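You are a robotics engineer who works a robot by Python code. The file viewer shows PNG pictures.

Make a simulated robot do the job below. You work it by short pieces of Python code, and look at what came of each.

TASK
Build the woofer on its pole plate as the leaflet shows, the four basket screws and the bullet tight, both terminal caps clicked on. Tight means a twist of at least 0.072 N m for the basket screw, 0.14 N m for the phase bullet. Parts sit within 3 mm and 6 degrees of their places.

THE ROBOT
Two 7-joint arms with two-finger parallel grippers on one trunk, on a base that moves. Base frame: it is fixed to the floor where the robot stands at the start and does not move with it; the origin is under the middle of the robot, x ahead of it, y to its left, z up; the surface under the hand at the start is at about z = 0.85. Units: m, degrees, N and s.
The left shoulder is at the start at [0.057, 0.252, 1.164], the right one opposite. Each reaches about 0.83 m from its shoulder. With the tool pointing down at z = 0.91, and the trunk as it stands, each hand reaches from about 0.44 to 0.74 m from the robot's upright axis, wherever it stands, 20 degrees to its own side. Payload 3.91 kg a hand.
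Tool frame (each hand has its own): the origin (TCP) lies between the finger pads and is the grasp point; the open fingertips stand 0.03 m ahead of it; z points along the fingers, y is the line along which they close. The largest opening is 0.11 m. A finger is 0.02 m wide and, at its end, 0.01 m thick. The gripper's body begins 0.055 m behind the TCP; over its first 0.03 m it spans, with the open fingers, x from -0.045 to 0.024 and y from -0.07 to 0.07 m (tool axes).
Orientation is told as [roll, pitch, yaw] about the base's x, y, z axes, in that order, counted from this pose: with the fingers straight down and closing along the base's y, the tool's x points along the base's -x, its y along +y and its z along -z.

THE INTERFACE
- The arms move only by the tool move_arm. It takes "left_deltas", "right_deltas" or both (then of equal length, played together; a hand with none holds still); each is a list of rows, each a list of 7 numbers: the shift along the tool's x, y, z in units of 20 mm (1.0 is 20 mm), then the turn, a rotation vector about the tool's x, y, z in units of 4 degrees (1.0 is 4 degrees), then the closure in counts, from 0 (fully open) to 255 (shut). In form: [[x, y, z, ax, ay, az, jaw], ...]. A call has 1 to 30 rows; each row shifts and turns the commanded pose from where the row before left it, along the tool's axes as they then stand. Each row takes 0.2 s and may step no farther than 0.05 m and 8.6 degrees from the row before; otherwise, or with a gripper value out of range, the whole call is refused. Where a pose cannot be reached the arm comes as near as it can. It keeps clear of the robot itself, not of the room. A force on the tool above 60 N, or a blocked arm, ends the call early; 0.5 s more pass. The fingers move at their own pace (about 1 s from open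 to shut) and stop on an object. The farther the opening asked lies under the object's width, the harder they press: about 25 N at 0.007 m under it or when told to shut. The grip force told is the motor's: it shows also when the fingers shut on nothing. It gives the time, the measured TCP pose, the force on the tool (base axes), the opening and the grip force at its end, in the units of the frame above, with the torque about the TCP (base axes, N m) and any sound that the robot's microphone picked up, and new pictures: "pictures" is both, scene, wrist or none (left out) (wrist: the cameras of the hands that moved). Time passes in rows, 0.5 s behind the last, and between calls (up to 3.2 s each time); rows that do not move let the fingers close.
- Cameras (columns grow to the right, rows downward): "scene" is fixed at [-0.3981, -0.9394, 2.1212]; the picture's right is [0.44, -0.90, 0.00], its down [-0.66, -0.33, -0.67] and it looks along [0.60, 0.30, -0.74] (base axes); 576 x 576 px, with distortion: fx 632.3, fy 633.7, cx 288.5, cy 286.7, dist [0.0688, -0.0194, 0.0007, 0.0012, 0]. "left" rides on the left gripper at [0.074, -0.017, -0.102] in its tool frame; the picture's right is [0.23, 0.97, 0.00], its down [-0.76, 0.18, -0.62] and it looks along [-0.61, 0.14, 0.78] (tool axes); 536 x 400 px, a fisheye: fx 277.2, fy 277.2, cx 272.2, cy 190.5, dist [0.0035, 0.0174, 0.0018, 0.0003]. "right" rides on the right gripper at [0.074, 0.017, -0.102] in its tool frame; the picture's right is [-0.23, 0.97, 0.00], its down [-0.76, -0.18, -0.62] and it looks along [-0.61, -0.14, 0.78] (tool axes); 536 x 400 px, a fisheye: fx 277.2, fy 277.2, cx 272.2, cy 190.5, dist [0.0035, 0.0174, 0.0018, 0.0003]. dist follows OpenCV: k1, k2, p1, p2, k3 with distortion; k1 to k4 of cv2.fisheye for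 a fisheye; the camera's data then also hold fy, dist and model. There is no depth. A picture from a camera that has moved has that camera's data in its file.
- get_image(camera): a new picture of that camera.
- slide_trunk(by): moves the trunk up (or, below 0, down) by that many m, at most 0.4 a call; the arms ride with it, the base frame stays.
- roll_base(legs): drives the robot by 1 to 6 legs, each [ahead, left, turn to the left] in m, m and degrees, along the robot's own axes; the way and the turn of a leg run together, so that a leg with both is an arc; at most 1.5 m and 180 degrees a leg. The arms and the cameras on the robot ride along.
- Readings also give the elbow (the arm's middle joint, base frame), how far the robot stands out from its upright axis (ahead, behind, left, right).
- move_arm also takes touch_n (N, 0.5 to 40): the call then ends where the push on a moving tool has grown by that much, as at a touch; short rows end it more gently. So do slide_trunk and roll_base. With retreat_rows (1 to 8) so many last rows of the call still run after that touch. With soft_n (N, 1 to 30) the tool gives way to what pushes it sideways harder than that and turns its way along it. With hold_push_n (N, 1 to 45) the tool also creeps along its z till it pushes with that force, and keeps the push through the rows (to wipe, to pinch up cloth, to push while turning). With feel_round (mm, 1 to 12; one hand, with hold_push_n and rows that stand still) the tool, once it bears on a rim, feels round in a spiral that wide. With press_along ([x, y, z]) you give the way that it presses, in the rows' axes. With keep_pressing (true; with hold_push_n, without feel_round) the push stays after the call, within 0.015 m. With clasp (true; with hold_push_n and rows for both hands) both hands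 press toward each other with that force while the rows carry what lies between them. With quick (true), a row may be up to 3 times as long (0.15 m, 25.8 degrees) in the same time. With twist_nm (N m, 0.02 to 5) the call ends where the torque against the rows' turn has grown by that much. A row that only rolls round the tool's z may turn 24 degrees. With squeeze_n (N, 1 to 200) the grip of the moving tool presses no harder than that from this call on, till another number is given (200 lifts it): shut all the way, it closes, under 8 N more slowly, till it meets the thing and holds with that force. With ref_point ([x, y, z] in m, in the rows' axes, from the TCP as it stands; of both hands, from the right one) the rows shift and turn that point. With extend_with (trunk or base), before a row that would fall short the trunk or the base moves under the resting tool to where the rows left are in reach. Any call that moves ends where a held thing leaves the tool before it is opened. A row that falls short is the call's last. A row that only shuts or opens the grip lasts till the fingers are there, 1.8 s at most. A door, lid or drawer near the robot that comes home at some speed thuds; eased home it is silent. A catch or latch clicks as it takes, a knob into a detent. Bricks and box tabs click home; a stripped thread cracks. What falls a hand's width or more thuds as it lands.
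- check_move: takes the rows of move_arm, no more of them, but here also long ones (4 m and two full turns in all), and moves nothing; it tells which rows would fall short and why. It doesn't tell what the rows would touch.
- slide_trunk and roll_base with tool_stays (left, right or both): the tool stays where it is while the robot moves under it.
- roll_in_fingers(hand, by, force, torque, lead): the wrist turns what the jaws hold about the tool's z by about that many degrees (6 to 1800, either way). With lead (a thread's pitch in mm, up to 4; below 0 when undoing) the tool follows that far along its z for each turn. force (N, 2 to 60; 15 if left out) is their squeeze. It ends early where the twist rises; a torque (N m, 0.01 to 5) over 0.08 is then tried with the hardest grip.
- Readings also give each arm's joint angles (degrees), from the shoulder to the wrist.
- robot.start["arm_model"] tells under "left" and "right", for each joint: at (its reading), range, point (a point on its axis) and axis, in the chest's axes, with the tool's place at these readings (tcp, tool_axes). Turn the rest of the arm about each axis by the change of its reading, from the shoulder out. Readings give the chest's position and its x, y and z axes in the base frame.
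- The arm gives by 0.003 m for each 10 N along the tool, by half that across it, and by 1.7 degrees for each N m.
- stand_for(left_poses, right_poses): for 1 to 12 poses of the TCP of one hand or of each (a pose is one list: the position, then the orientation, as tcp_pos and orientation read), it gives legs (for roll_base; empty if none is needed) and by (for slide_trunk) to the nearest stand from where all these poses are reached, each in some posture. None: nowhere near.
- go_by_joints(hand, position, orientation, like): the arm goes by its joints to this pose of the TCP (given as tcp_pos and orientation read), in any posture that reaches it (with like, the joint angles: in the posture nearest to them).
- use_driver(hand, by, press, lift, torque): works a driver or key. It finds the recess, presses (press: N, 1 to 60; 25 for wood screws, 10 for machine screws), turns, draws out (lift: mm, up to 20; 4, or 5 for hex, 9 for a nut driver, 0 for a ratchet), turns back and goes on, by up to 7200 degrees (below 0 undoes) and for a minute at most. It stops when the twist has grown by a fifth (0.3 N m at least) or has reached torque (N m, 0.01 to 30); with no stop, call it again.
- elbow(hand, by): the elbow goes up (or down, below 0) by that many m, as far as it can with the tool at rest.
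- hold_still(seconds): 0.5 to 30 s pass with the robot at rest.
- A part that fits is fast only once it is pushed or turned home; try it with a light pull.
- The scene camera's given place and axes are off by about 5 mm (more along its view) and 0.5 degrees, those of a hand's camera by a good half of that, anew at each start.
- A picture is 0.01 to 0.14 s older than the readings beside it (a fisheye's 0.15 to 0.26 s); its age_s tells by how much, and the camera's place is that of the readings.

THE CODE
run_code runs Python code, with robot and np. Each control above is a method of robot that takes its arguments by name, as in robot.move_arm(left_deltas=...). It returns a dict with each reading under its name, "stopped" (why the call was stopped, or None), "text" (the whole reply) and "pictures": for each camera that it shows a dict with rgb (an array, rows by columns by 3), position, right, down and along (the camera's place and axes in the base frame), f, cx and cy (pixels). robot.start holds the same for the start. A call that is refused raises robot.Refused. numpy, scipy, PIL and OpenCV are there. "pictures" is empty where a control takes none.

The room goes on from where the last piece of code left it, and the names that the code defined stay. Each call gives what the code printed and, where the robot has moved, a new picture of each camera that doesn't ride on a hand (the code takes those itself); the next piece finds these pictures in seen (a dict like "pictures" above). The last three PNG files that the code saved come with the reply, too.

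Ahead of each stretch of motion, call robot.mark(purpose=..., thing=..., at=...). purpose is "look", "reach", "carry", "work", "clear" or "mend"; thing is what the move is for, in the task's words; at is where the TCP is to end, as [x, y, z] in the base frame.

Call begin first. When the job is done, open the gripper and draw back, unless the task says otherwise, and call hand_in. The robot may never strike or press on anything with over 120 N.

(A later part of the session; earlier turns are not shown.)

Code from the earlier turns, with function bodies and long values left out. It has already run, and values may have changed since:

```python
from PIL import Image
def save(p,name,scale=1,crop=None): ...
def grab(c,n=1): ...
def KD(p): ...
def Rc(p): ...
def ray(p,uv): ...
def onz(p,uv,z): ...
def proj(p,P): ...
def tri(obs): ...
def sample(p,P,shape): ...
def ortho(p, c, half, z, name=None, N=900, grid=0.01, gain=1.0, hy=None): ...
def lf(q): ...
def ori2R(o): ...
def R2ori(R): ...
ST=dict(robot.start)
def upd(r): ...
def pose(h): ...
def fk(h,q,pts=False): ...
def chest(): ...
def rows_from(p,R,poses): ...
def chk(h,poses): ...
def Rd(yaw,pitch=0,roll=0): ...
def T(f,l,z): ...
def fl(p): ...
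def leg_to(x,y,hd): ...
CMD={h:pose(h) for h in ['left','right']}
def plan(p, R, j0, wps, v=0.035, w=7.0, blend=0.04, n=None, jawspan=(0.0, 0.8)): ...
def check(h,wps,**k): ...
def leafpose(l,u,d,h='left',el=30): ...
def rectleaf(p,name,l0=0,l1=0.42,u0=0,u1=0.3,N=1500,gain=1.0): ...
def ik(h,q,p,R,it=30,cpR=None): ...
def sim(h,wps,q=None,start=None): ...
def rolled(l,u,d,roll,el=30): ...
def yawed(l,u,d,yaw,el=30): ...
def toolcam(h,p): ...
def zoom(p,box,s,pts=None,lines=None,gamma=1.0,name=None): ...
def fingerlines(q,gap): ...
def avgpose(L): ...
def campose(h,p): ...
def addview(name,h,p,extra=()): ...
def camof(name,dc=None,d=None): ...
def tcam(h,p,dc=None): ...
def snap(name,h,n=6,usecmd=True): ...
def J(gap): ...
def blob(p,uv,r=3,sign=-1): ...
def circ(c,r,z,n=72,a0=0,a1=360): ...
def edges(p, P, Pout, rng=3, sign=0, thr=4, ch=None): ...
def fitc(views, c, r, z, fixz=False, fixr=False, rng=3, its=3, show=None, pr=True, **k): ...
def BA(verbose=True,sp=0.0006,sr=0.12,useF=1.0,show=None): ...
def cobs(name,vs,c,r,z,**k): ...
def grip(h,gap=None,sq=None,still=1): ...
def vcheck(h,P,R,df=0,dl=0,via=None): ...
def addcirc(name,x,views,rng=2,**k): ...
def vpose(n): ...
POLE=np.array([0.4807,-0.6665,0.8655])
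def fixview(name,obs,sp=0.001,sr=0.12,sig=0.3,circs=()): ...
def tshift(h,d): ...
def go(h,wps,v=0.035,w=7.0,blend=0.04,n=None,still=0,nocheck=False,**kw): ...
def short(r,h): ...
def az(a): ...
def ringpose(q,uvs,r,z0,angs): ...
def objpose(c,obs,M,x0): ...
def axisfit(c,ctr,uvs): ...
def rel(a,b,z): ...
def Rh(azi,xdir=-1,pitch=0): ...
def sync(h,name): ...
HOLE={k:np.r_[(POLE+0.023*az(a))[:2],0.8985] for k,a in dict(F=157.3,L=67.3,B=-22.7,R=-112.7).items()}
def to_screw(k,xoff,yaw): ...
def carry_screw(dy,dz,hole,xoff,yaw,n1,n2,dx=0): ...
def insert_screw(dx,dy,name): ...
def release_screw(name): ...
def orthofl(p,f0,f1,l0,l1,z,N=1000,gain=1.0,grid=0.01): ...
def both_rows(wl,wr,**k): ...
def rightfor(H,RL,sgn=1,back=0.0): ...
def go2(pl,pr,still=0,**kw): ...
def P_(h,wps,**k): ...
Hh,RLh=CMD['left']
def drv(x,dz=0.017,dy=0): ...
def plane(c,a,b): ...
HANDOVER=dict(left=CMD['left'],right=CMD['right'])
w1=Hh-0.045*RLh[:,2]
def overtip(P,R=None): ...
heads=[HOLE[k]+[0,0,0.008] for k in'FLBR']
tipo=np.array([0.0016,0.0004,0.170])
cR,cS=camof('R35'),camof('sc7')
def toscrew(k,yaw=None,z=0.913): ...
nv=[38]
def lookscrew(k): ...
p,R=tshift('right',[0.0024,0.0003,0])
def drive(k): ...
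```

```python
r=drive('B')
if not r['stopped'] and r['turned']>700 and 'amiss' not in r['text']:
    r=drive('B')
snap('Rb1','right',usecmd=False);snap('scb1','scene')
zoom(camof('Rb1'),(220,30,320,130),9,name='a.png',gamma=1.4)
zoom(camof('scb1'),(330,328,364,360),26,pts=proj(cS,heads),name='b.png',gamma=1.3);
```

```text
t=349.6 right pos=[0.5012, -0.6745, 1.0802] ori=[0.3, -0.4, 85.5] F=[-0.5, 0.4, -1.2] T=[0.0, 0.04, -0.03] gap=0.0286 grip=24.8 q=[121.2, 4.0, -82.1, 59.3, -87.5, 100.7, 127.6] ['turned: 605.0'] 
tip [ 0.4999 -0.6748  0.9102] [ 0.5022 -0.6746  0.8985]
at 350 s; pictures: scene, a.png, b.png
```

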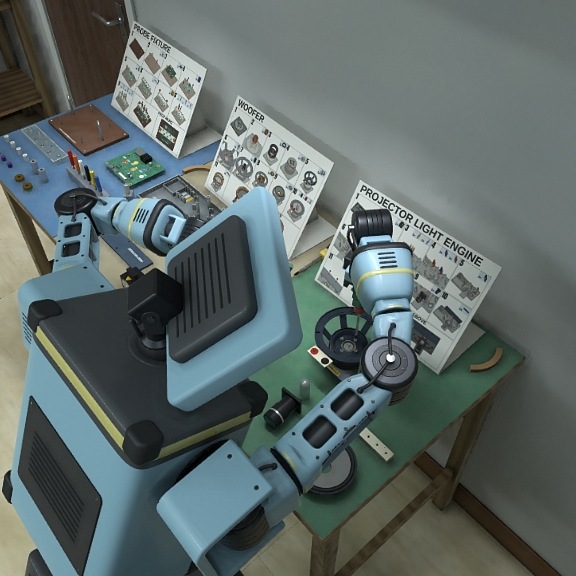

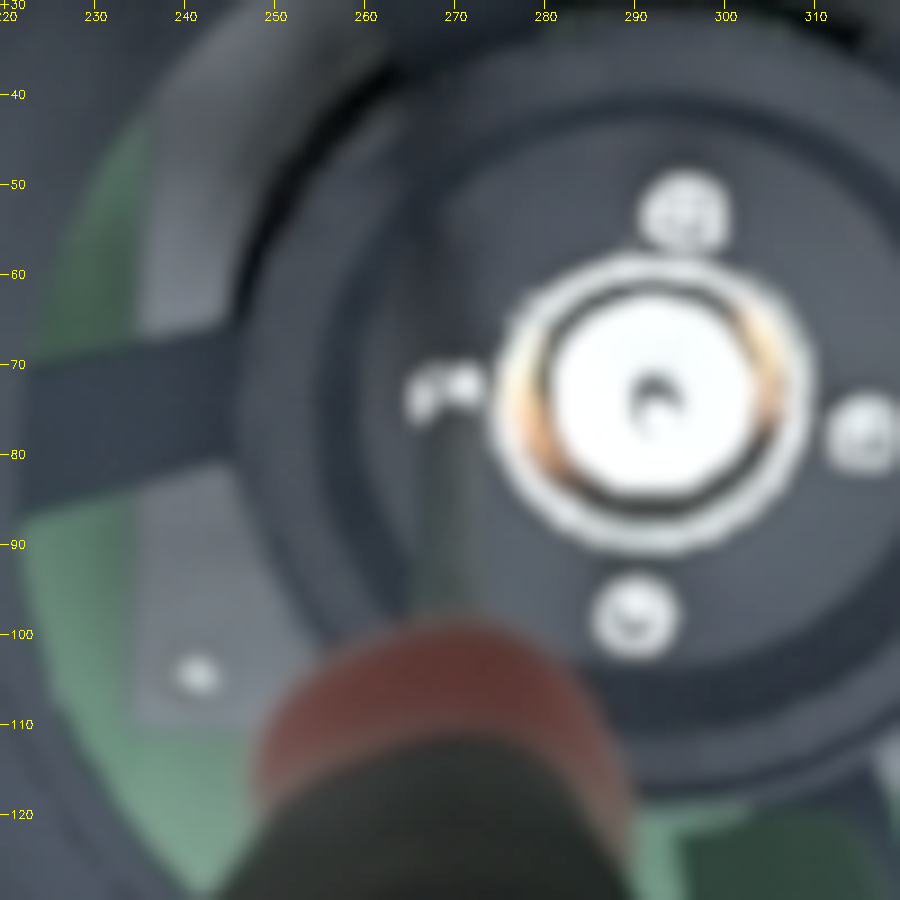

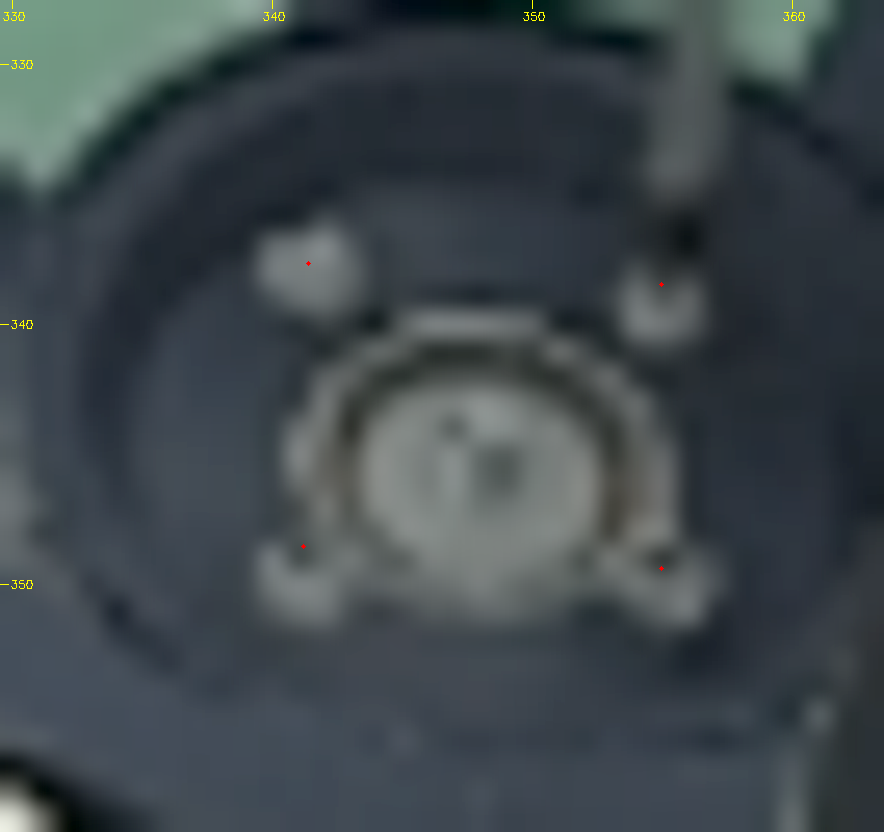

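```python
r=drive('B')
snap('Rb2','right',usecmd=False);snap('scb2','scene')
zoom(camof('Rb2'),(220,30,320,130),9,name='a.png',gamma=1.4)
zoom(camof('scb2'),(330,328,364,360),26,pts=proj(cS,heads),name='b.png',gamma=1.3);
```

```text
t=394.8 right pos=[0.5027, -0.6738, 1.0775] ori=[0.4, -0.3, 105.5] F=[1.0, 0.2, -2.1] T=[-0.02, 0.0, 0.02] gap=0.0290 grip=24.7 q=[120.1, 3.5, -80.5, 58.7, -89.4, 101.8, 107.4] ['turned: 913.0'] 
tip [ 0.5014 -0.6749  0.9075] [ 0.5022 -0.6746  0.8985]
at 395 s; pictures: scene, a.png, b.png
```

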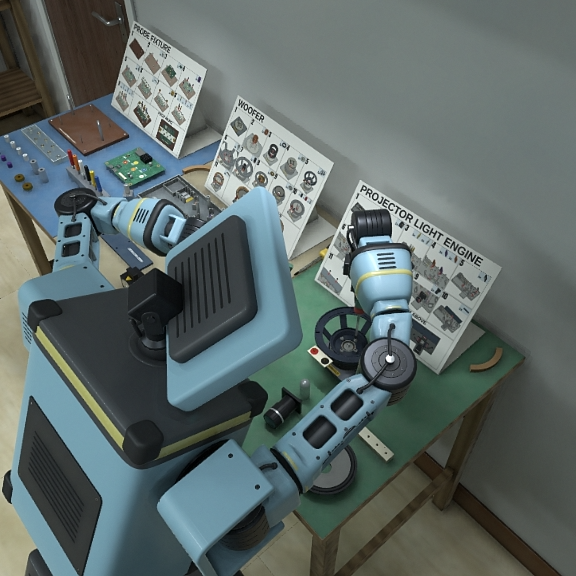

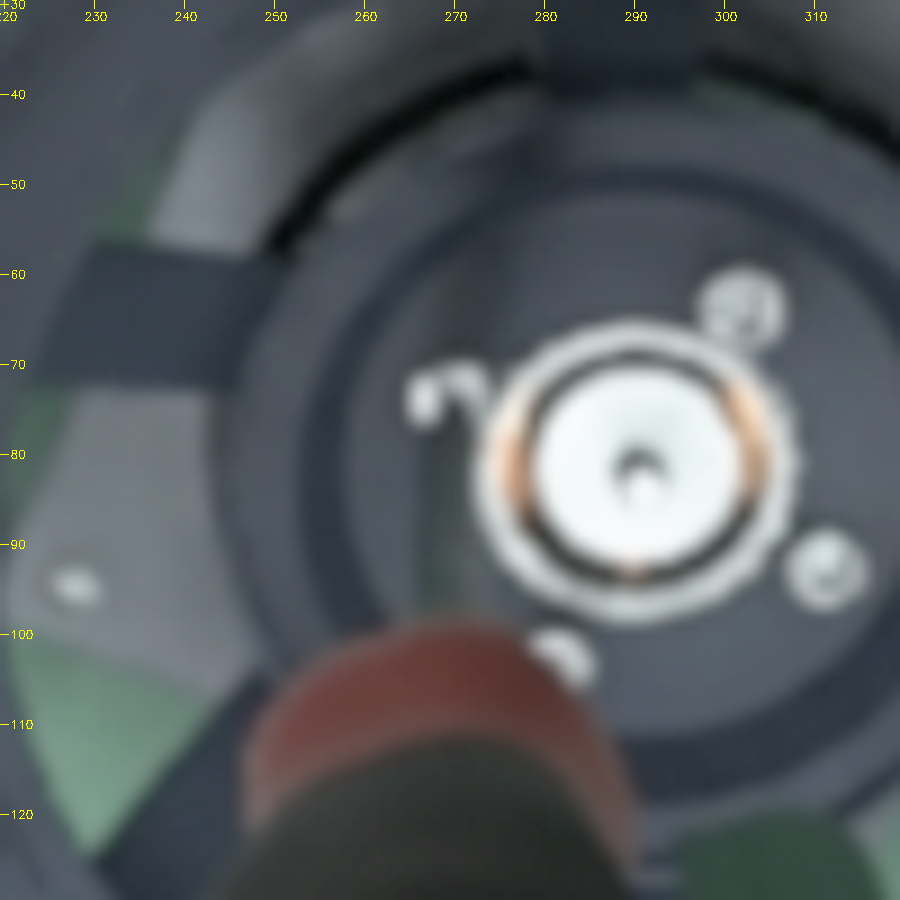

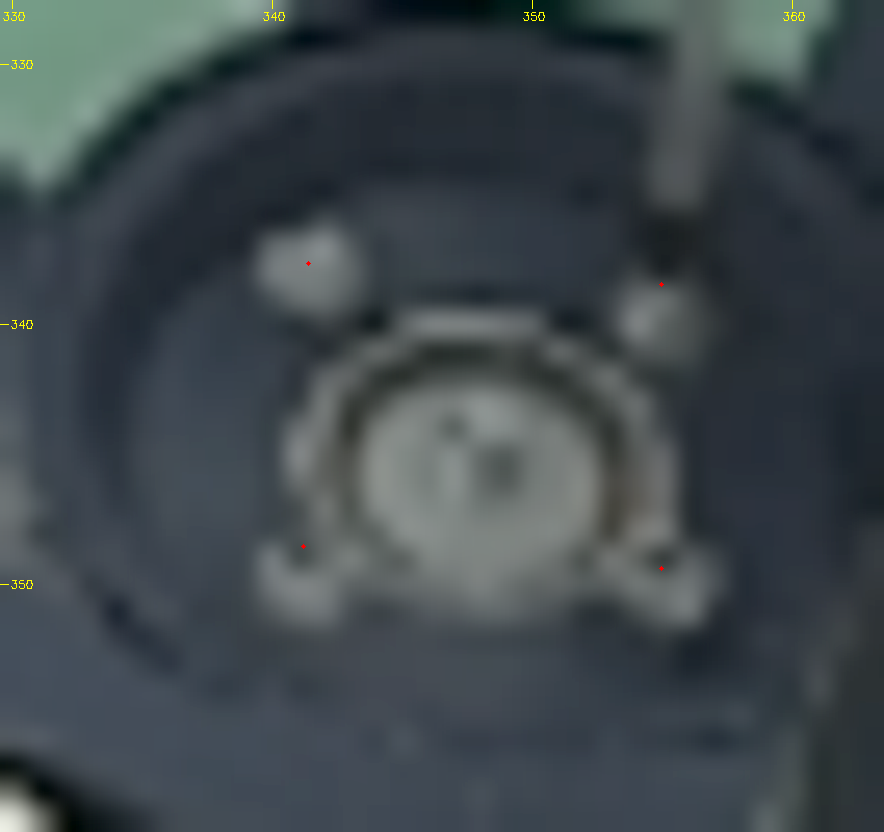

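```python
r=drive('B')
snap('Rb3','right',usecmd=False);snap('scb3','scene')
zoom(camof('Rb3'),(220,30,320,130),9,name='a.png',gamma=1.4)
zoom(camof('scb3'),(330,328,364,360),26,pts=proj(cS,heads),name='b.png',gamma=1.3);
```

```text
t=402.8 right pos=[0.502, -0.6739, 1.072] ori=[0.0, -0.2, 133.6] F=[0.2, -0.2, -0.1] T=[0.0, -0.02, 0.0] gap=0.0290 grip=24.4 q=[119.5, 4.0, -80.7, 60.2, -89.8, 101.2, 80.1] ['turned: 144.0', 'stopped: the twist has grown'] STOP the twist has grown
tip [ 0.5024 -0.6749  0.902 ] [ 0.5022 -0.6746  0.8985]
at 403 s; pictures: scene, a.png, b.png
```

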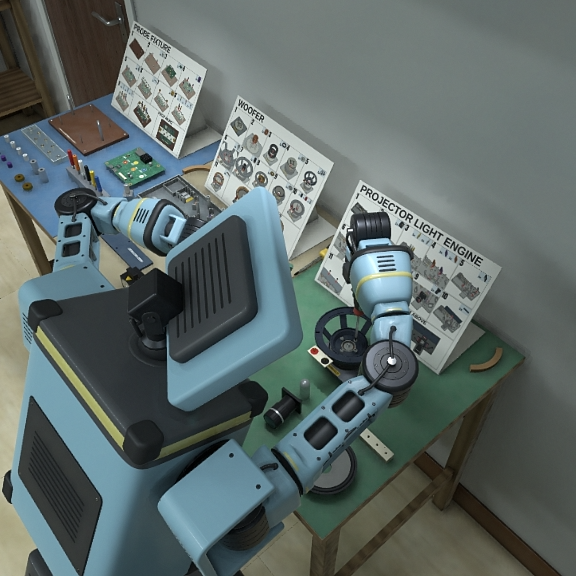

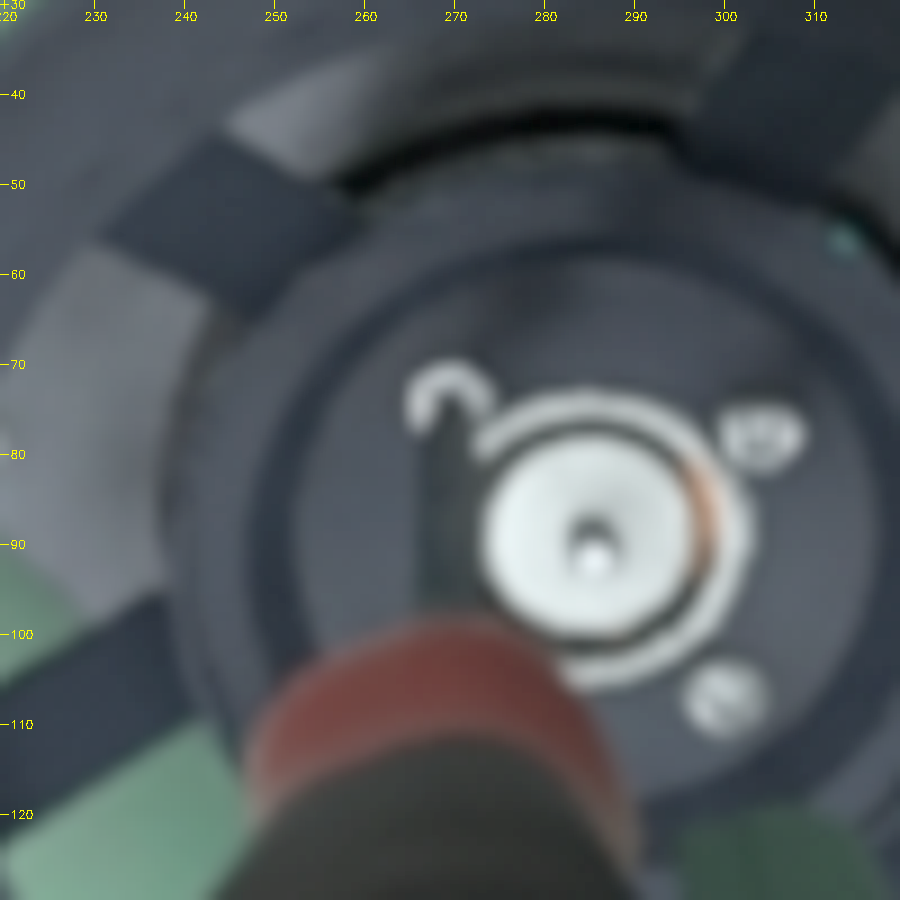

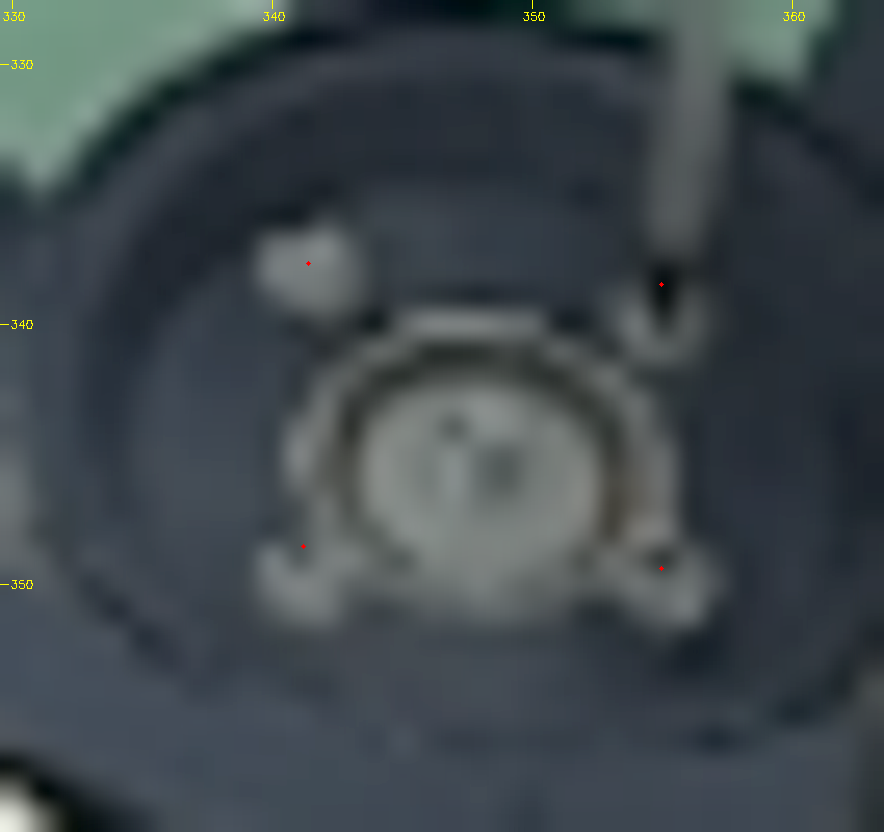

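```python
c=camof('Rb3');pR,RR=vpose('Rb3');o=np.array(c['position']);d=ray(c,(269.6,74.6))[0]
s=(0.168-RR[:,2]@(o-pR))/(RR[:,2]@d);t_=RR.T@(o+s*d-pR);print(t_)
tipo=np.array([t_[0],t_[1],0.170])
toscrew('L');lookscrew('L')
```

```text
[ 0.001  -0.0003  0.168 ]
t=404.6 right pos=[0.4892, -0.6447, 1.0809] ori=[0.0, -0.2, 133.5] F=[0.0, 0.0, -0.3] T=[-0.01, 0.03, -0.01] gap=0.0290 grip=25.3 q=[120.3, 2.8, -79.9, 63.6, -88.7, 102.1, 85.2] ['right_mean force: [-0.19, 0.17, -1.33]'] 
   err mm [ 0.3 -0.6 -2.1] deg [ 0.14  0.14 -0.1 ]
tip [ 0.49   -0.6447  0.9121] head [ 0.4898 -0.6446  0.8985]
at 405 s; pictures: scene, a.png, b.png
```

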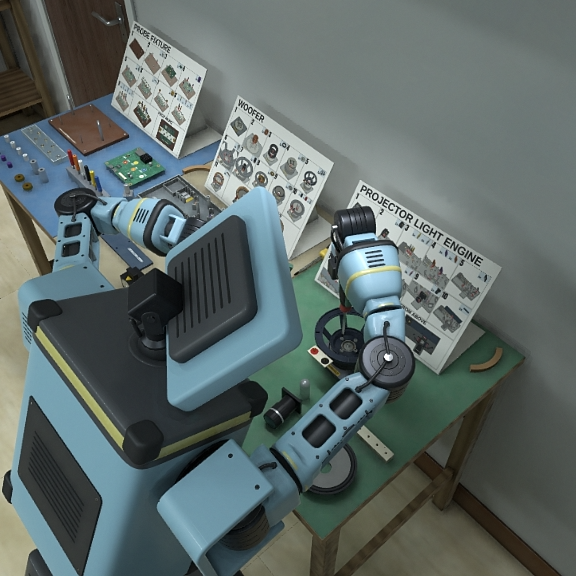

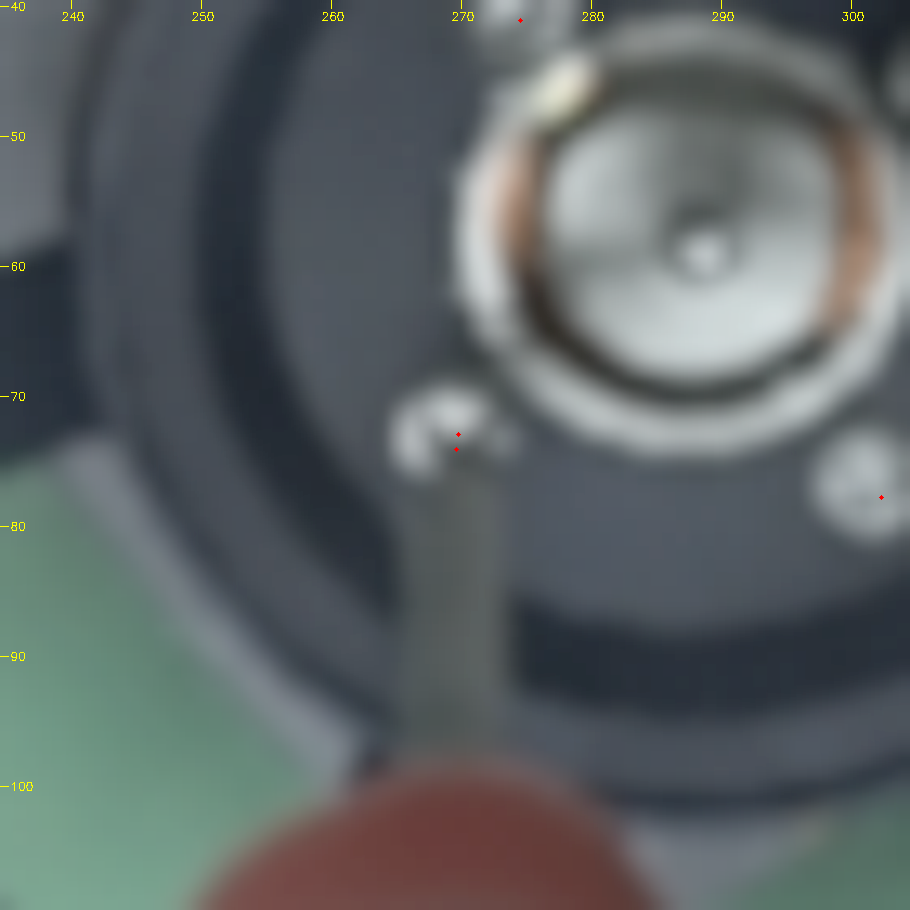

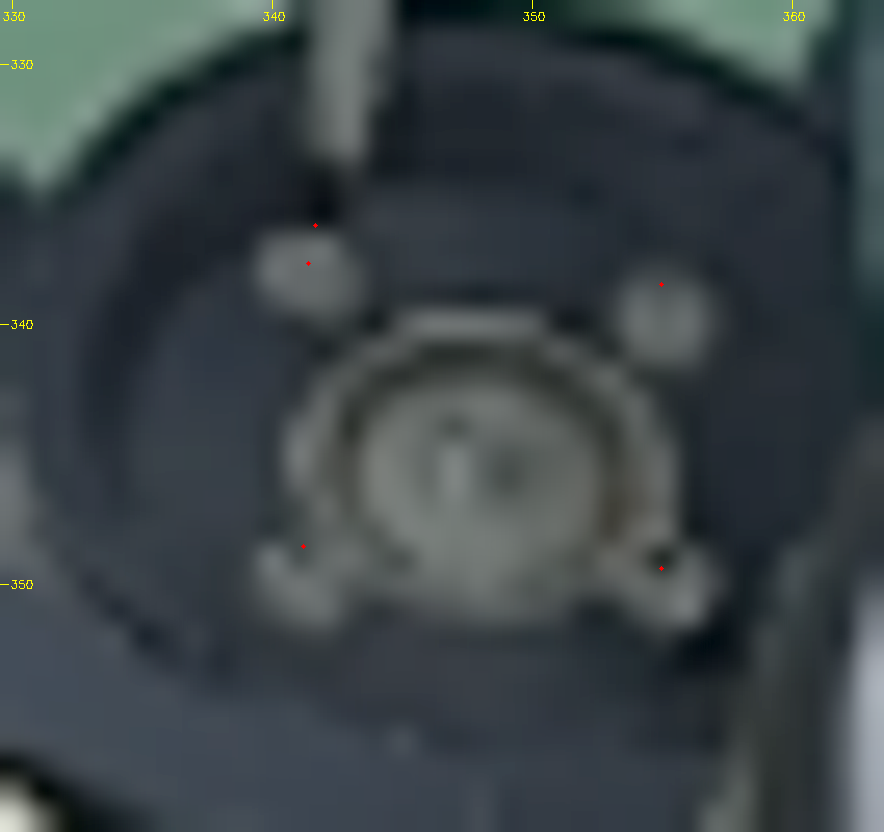

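```python
def driveall(k,nmax=3):
    tot=0
    for i in range(nmax):
        r=drive(k);tot+=r.get('turned',0)
        ex=[l for l in r['text'].split('\n') if not l.startswith(('t:','left_','right_','trunk travel','robot x','stands out','chest ','turned'))]
        p,R=CMD['right'];tip=p+R@tipo
        if r['stopped'] or ex or np.linalg.norm(tip[:2]-HOLE[k][:2])>0.0035: break
    print('total',tot)
    n='Rd'+k+str(nv[0]);nv[0]+=1
    snap(n,'right',usecmd=False);snap('s'+n,'scene')
    zoom(camof(n),(220,30,320,130),9,name='a.png',gamma=1.4)
    zoom(camof('s'+n),(330,328,364,360),26,pts=proj(cS,heads),name='b.png',gamma=1.3)
driveall('L')
```

```text
t=466.6 right pos=[0.4902, -0.6442, 1.0783] ori=[0.0, -0.2, 91.4] F=[-0.1, 0.8, -0.8] T=[-0.01, -0.01, 0.0] gap=0.0290 grip=25.1 q=[120.0, 2.8, -79.9, 64.0, -89.0, 101.8, 127.5] ['turned: 778.0'] 
tip [ 0.4905 -0.6446  0.9083] [ 0.4898 -0.6446  0.8985]
t=512.0 right pos=[0.4914, -0.645, 1.0772] ori=[0.1, -0.5, 111.3] F=[-0.4, 0.3, -1.6] T=[0.01, 0.01, -0.02] gap=0.0290 grip=25.3 q=[119.6, 2.7, -79.8, 63.3, -89.0, 101.9, 107.0] ['turned: 913.0'] 
tip [ 0.4912 -0.6445  0.9072] [ 0.4898 -0.6446  0.8985]
t=519.3 right pos=[0.4901, -0.6443, 1.0713] ori=[0.2, -0.2, -147.2] F=[0.0, -0.6, -1.0] T=[0.04, -0.03, 0.01] gap=0.0290 grip=25.0 q=[119.2, 2.8, -80.1, 64.4, -89.8, 101.6, 6.4] ['turned: 75.0', 'stopped: the twist has grown'] STOP the twist has grown
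tip [ 0.4906 -0.6443  0.9013] [ 0.4898 -0.6446  0.8985]
total 1766.0
at 519 s; pictures: scene, a.png, b.png
```

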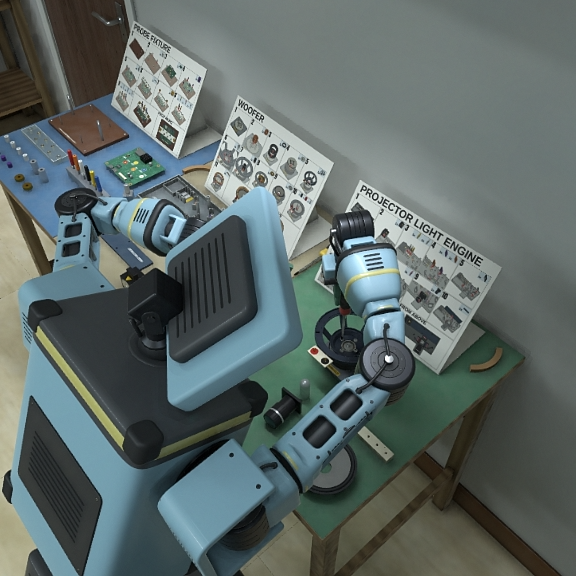

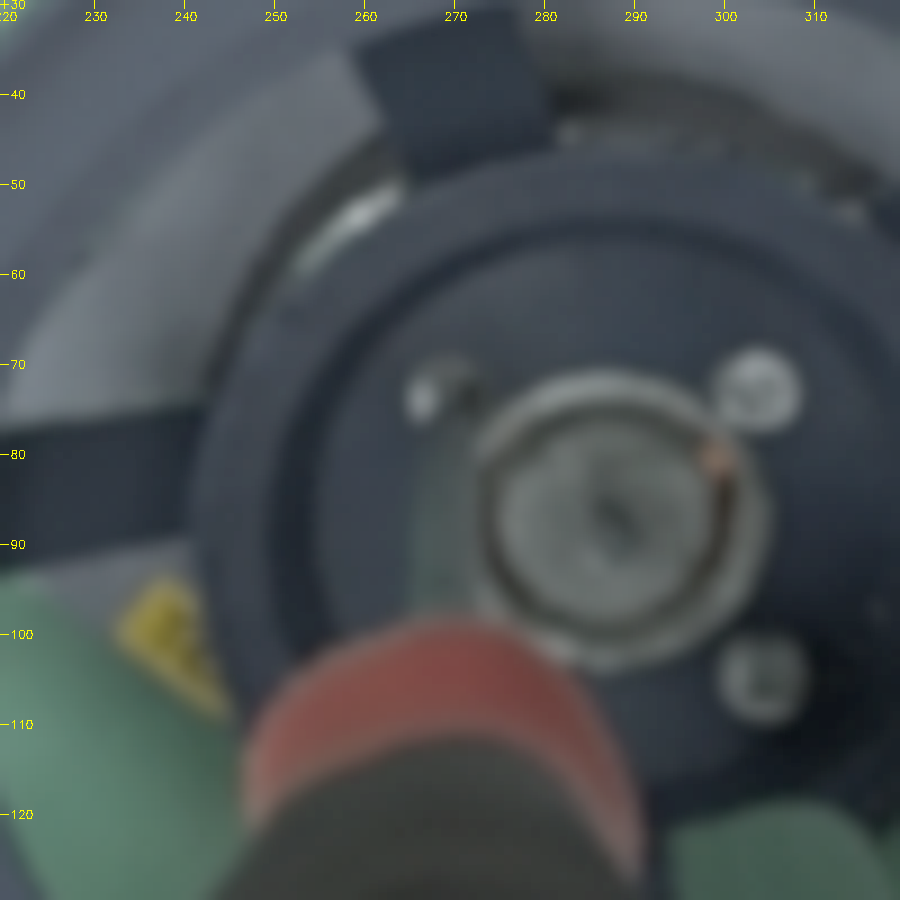

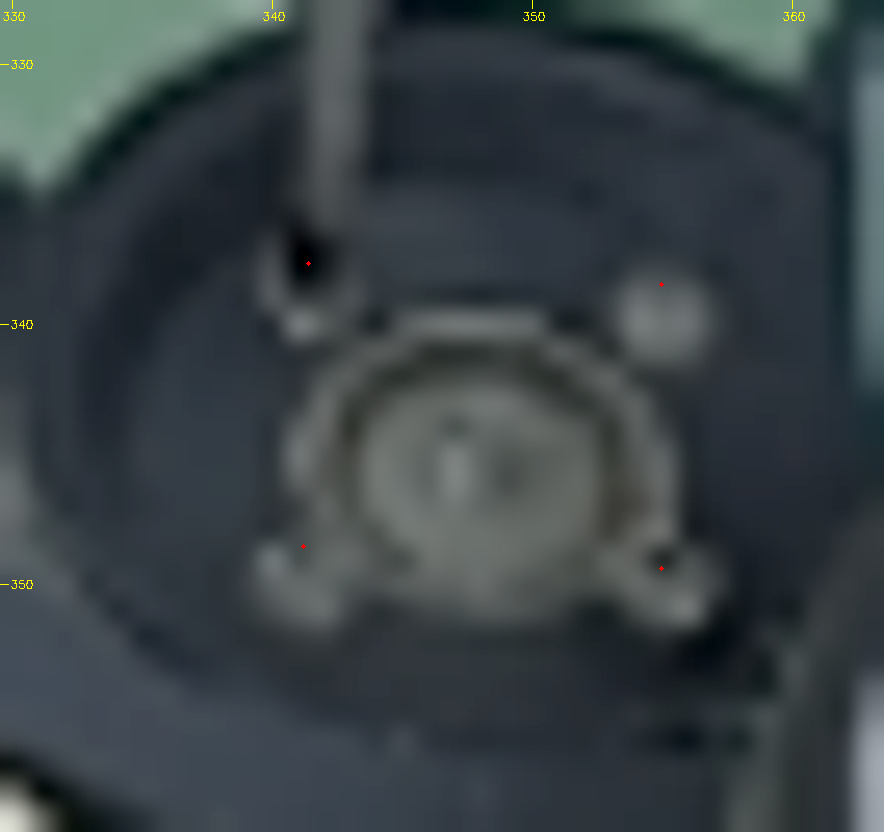

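```python
toscrew('R');lookscrew('R')
```

```text
t=521.3 right pos=[0.4708, -0.6857, 1.0831] ori=[0.3, -0.3, -147.2] F=[-0.1, -0.6, -0.9] T=[0.02, 0.01, 0.0] gap=0.0290 grip=25.1 q=[121.4, 10.6, -82.4, 71.2, -86.0, 101.1, 5.8] ['right_mean force: [0.36, -0.6, -1.13]'] 
   err mm [-0.6  2.1  0.1] deg [-0.41  0.09  0.  ]
tip [ 0.4716 -0.6869  0.9132] head [ 0.4721 -0.687   0.8985]
at 521 s; pictures: scene, a.png, b.png
```

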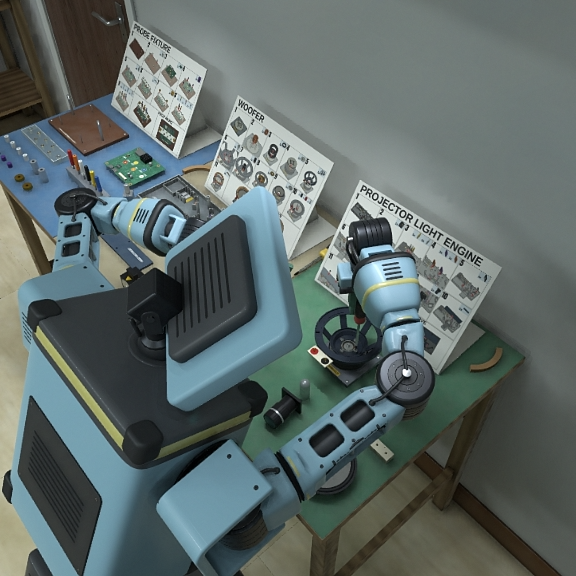

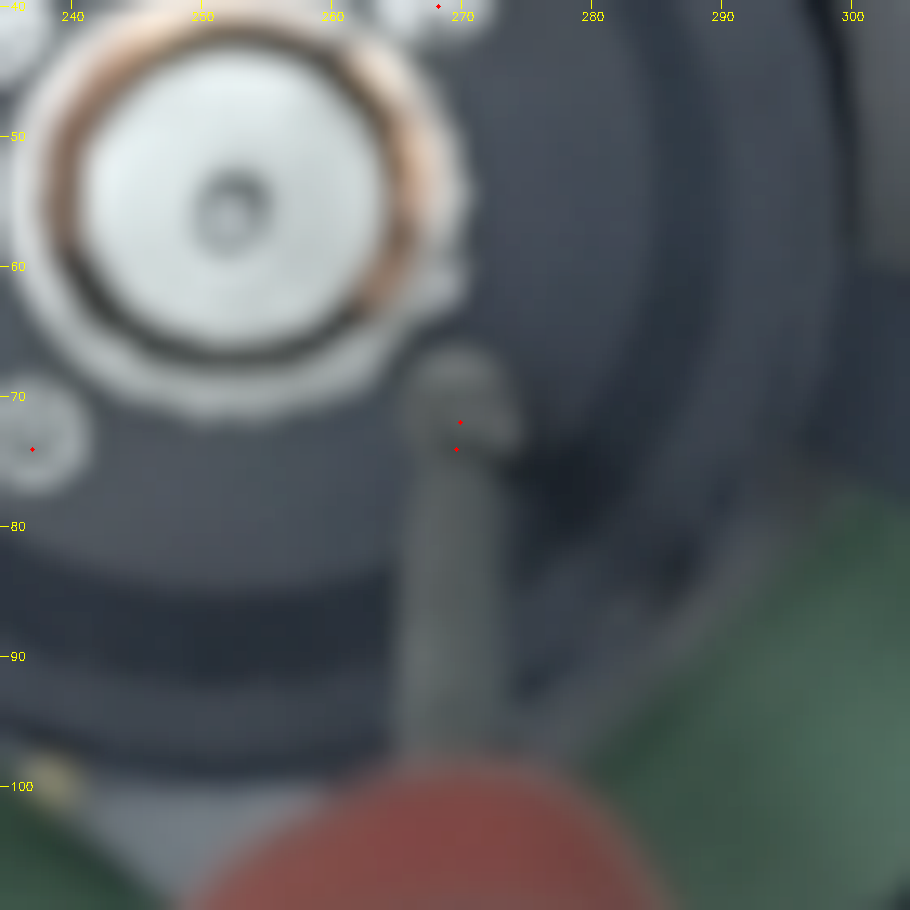

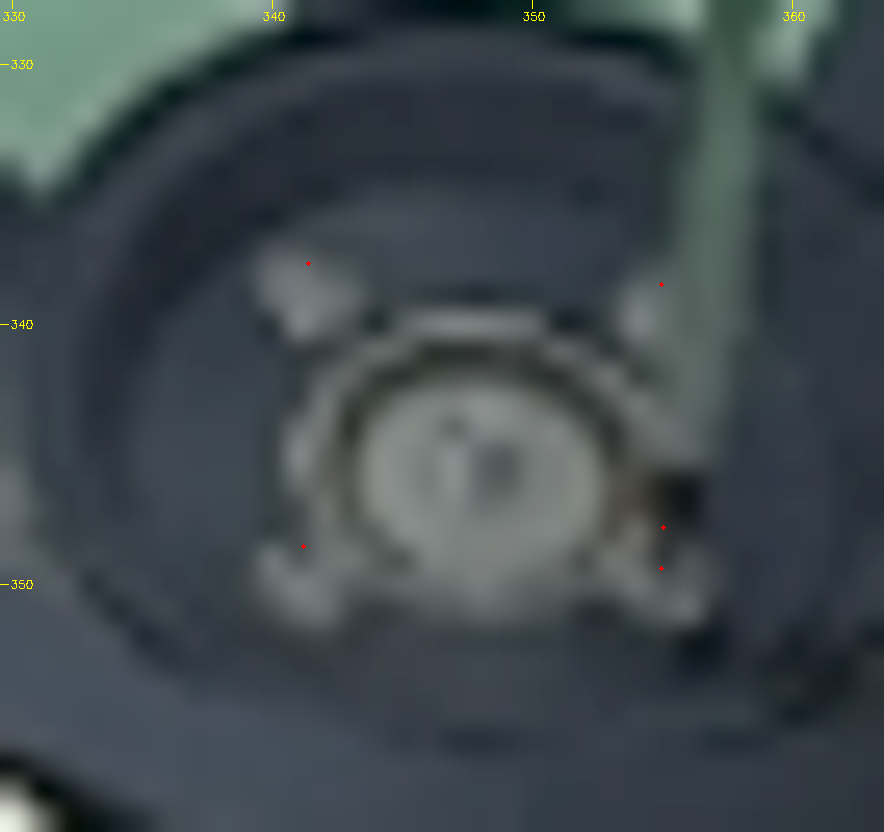

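```python
driveall('R')
```

```text
t=583.6 right pos=[0.473, -0.6858, 1.0787] ori=[0.2, -0.2, 95.6] F=[-0.9, 0.5, -0.6] T=[0.04, 0.0, 0.02] gap=0.0290 grip=24.7 q=[118.5, 10.2, -78.4, 70.8, -89.4, 103.2, 122.6] ['turned: 891.0'] 
tip [ 0.4728 -0.6862  0.9087] [ 0.4721 -0.687   0.8985]
t=629.0 right pos=[0.4724, -0.6874, 1.0756] ori=[-0.1, -0.6, 115.6] F=[0.1, 0.0, -1.2] T=[-0.01, 0.04, 0.0] gap=0.0290 grip=25.1 q=[119.5, 10.7, -79.5, 71.5, -88.2, 102.4, 102.9] ['turned: 913.0'] 
tip [ 0.4726 -0.6864  0.9056] [ 0.4721 -0.687   0.8985]
t=635.9 right pos=[0.4718, -0.6856, 1.0712] ori=[0.3, -0.3, -147.0] F=[0.0, -0.5, -1.1] T=[-0.02, -0.02, 0.02] gap=0.0290 grip=25.1 q=[118.6, 10.3, -78.8, 71.9, -90.0, 103.0, 6.0] ['turned: 75.0', 'stopped: the twist has grown'] STOP the twist has grown
tip [ 0.4722 -0.686   0.9012] [ 0.4721 -0.687   0.8985]
total 1879.0
at 636 s; pictures: scene, a.png, b.png
```

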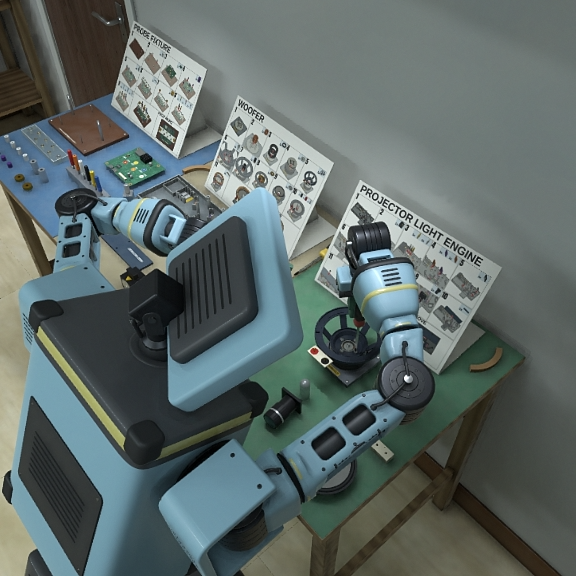

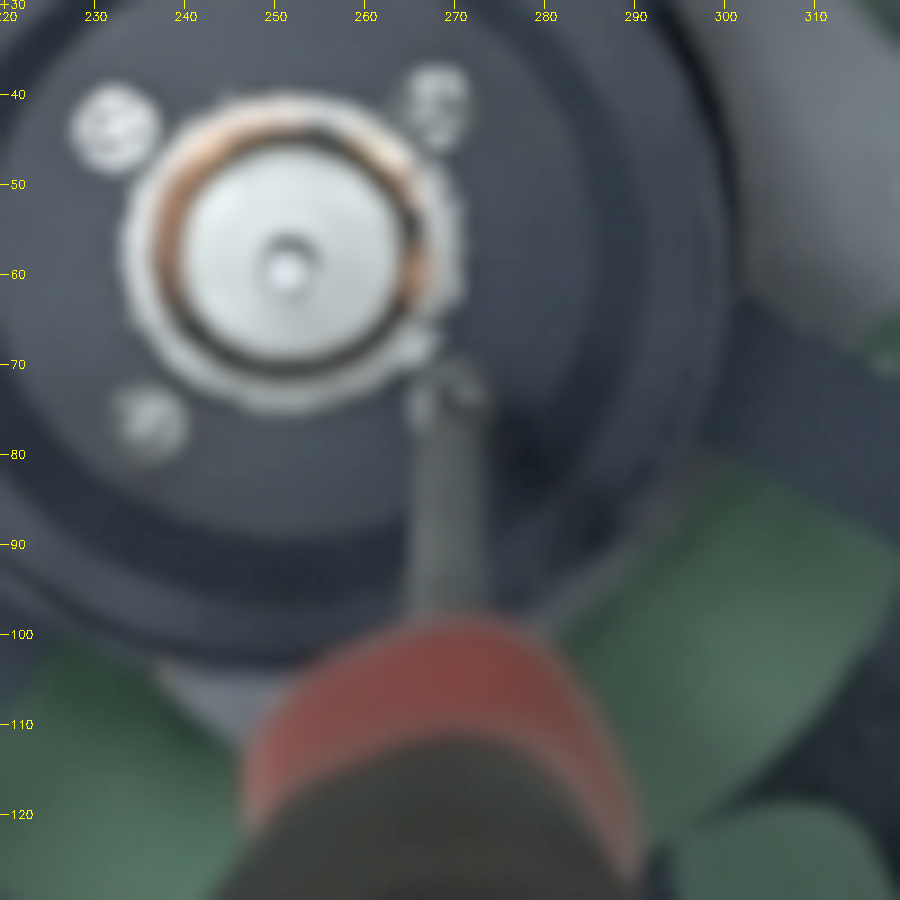

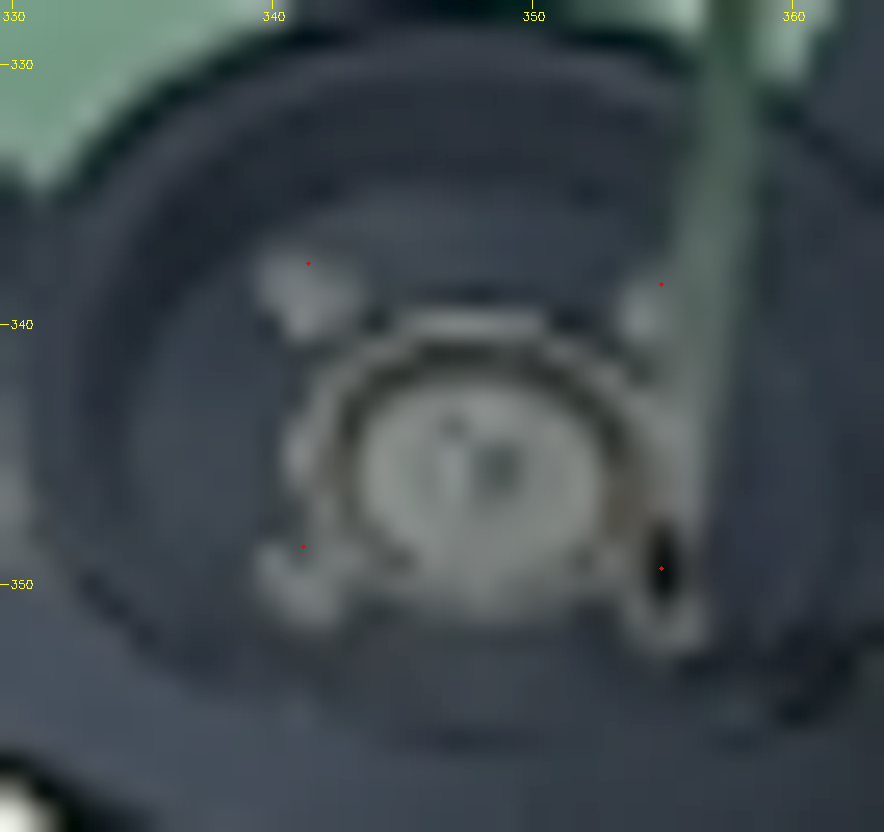

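```python
robot.mark(purpose='work',thing='basket screw',at=[float(x) for x in CMD['right'][0]])
rows=[[0,0,0,0,0,0,255]]*4+[[0,0,0,0,0,0.25,255]]*22
r=upd(robot.move_arm(right_deltas=rows,hold_push_n=10,twist_nm=0.10))
short(r,'right')
CMD['right']=pose('right')
```

```text
t=639.1 right pos=[0.471, -0.6856, 1.0714] ori=[0.4, -0.1, -152.0] F=[0.1, 0.1, 0.1] T=[-0.04, -0.05, 0.04] gap=0.0290 grip=25.5 q=[118.5, 10.6, -78.7, 72.4, -90.0, 102.8, 11.1] ['stopped in row 10 (right hand): the torque grew by the amount asked; the commanded pose is now the measured one']
at 639 s; pictures: scene
```

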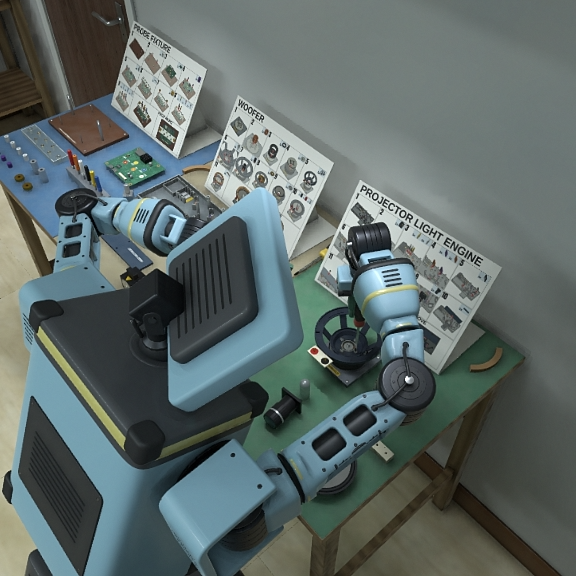

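```python
p,R=CMD['right'];tip=p+R@tipo
wps=[(p+[0,0,0.03],R),overtip(np.r_[HOLE['R'][:2]+0.02*az(110)[:2],0.972],Rd(-157)),overtip(np.r_[HOLE['F'][:2]+0.04*az(110)[:2],0.985],Rd(-165,0,-7)),HANDOVER['right']]
for q,Rq,_ in P_('right',wps,v=0.025,blend=0.02):
    t=q+Rq@tipo;print(np.round(t,3),round(np.linalg.norm(t[:2]-POLE[:2]),3))
robot.mark(purpose='carry',thing='screwdriver',at=[float(x) for x in wps[-1][0]])
r=go('right',wps,v=0.025,blend=0.02,still=2)
snap('R50','right');snap('L50','left');snap('sc50','scene')
save(camof('R50'),'a.png',2);save(camof('L50'),'b.png',2)
```

```text
[ 0.472 -0.686  0.909] 0.022
[ 0.471 -0.685  0.932] 0.021
[ 0.468 -0.676  0.954] 0.016
[ 0.462 -0.661  0.972] 0.02
[ 0.45 -0.63  0.98] 0.047
[ 0.439 -0.6    0.973] 0.078
[ 0.43  -0.573  0.959] 0.106
[ 0.426 -0.564  0.954] 0.116
t=641.2 right pos=[0.4387, -0.6164, 1.1141] ori=[-18.5, 0.2, -165.0] F=[-0.1, -0.6, -0.5] T=[-0.03, -0.02, -0.02] gap=0.0290 grip=24.7 q=[122.7, 11.2, -80.0, 74.8, -68.1, 94.6, 29.6] ['right_mean force: [0.33, 0.3, -0.66]'] 
   err mm [-0.3 -0.3 -1. ] deg [ 0.2  -0.01  0.06]
at 641 s; pictures: scene, a.png, b.png
```

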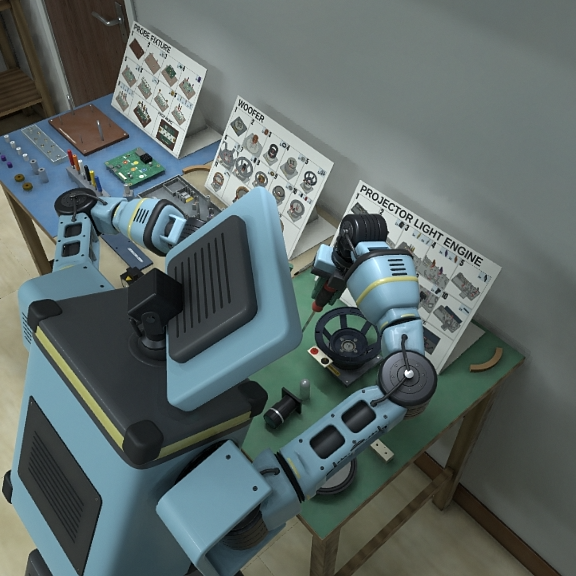

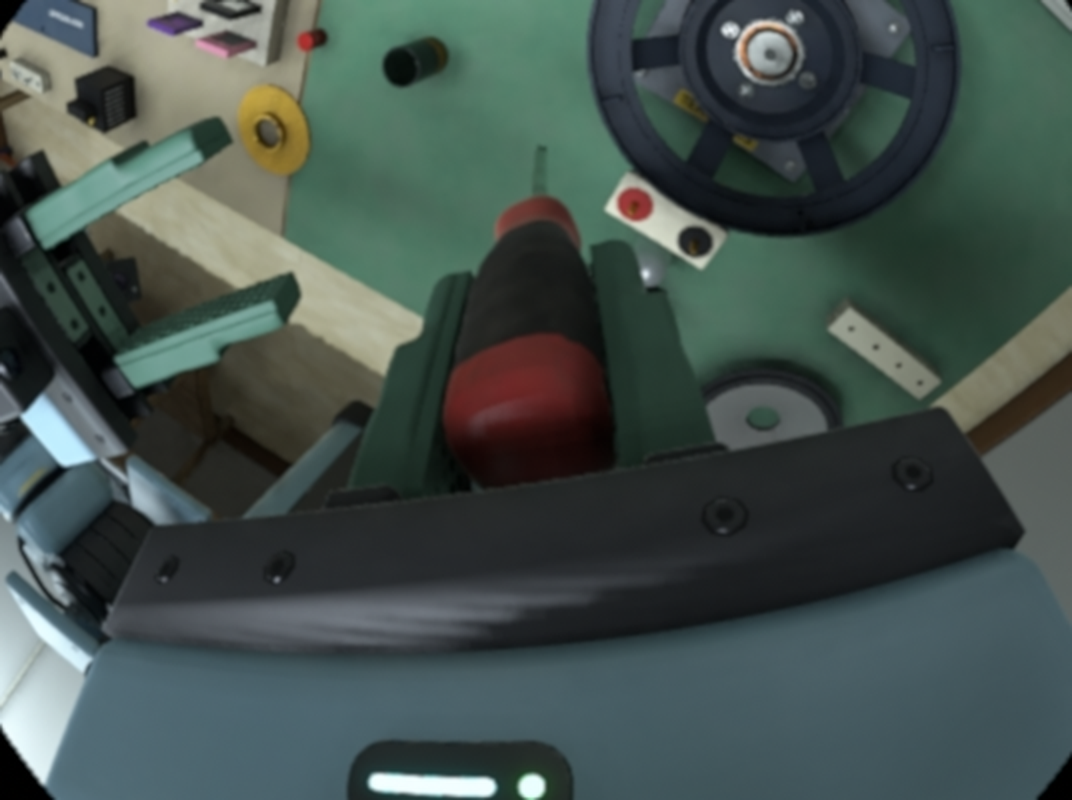

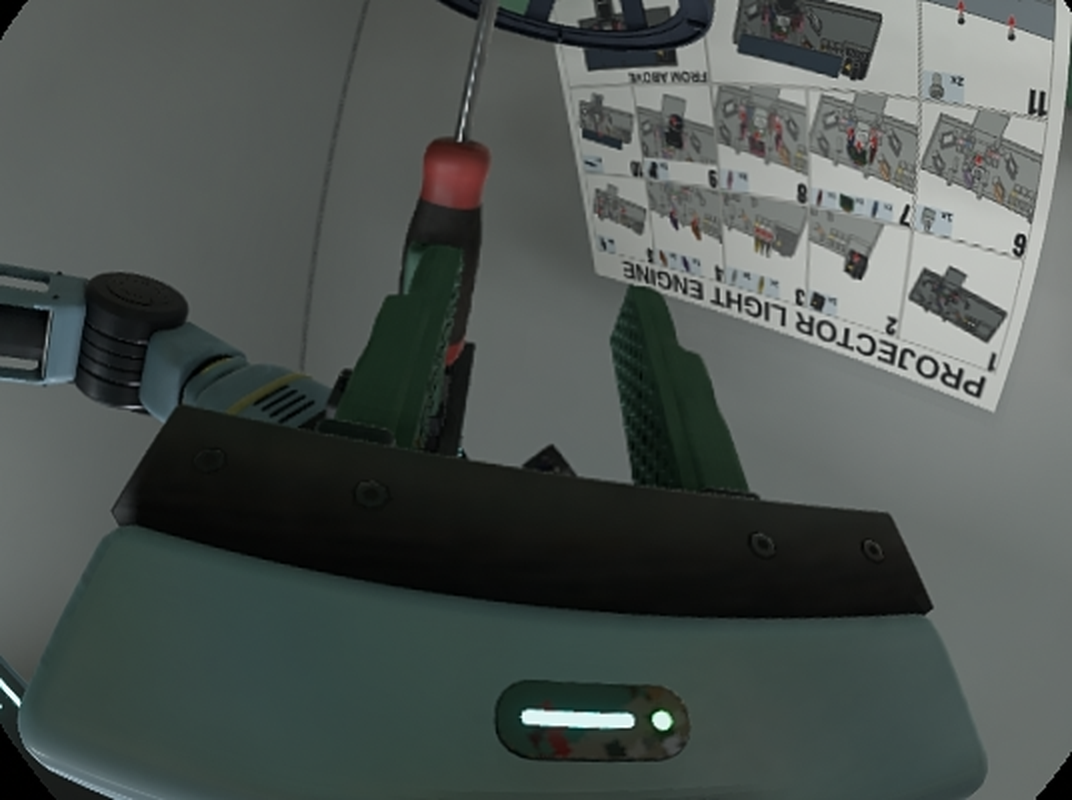

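```python
robot.mark(purpose='reach',thing='screwdriver',at=[float(x) for x in Hh])
r=go('left',[(w1,RLh),(Hh,RLh)],v=0.025,still=1,blend=0.02,touch_n=None) if False else go('left',[(w1,RLh),(Hh,RLh)],v=0.025,still=2,blend=0.02)
snap('L51','left');snap('R51','right')
print(ST['right_force'])
a=zoom(camof('L51'),(200,0,360,250),4,gamma=1.4);b=zoom(camof('L32'),(200,0,360,250),4,gamma=1.4)
Image.fromarray(np.hstack([a,b])).save('a.png')
save(camof('R51'),'b.png',2)
```

```text
t=642.9 left pos=[0.4309, -0.5805, 1.0739] ori=[0.0, -67.8, -74.8] F=[-0.9, -0.1, 0.1] T=[-0.02, -0.03, -0.01] gap=0.0449 grip=0.0 q=[94.7, 48.0, -72.4, 131.2, -138.0, 43.0, -136.7] ['left_mean force: [0.34, -0.38, 0.06]'] 
   err mm [-1.3 -0.7 -1.1] deg [0.19 0.05 0.2 ]
[0.0, 0.0, -0.7]
at 643 s; pictures: scene, a.png, b.png
```

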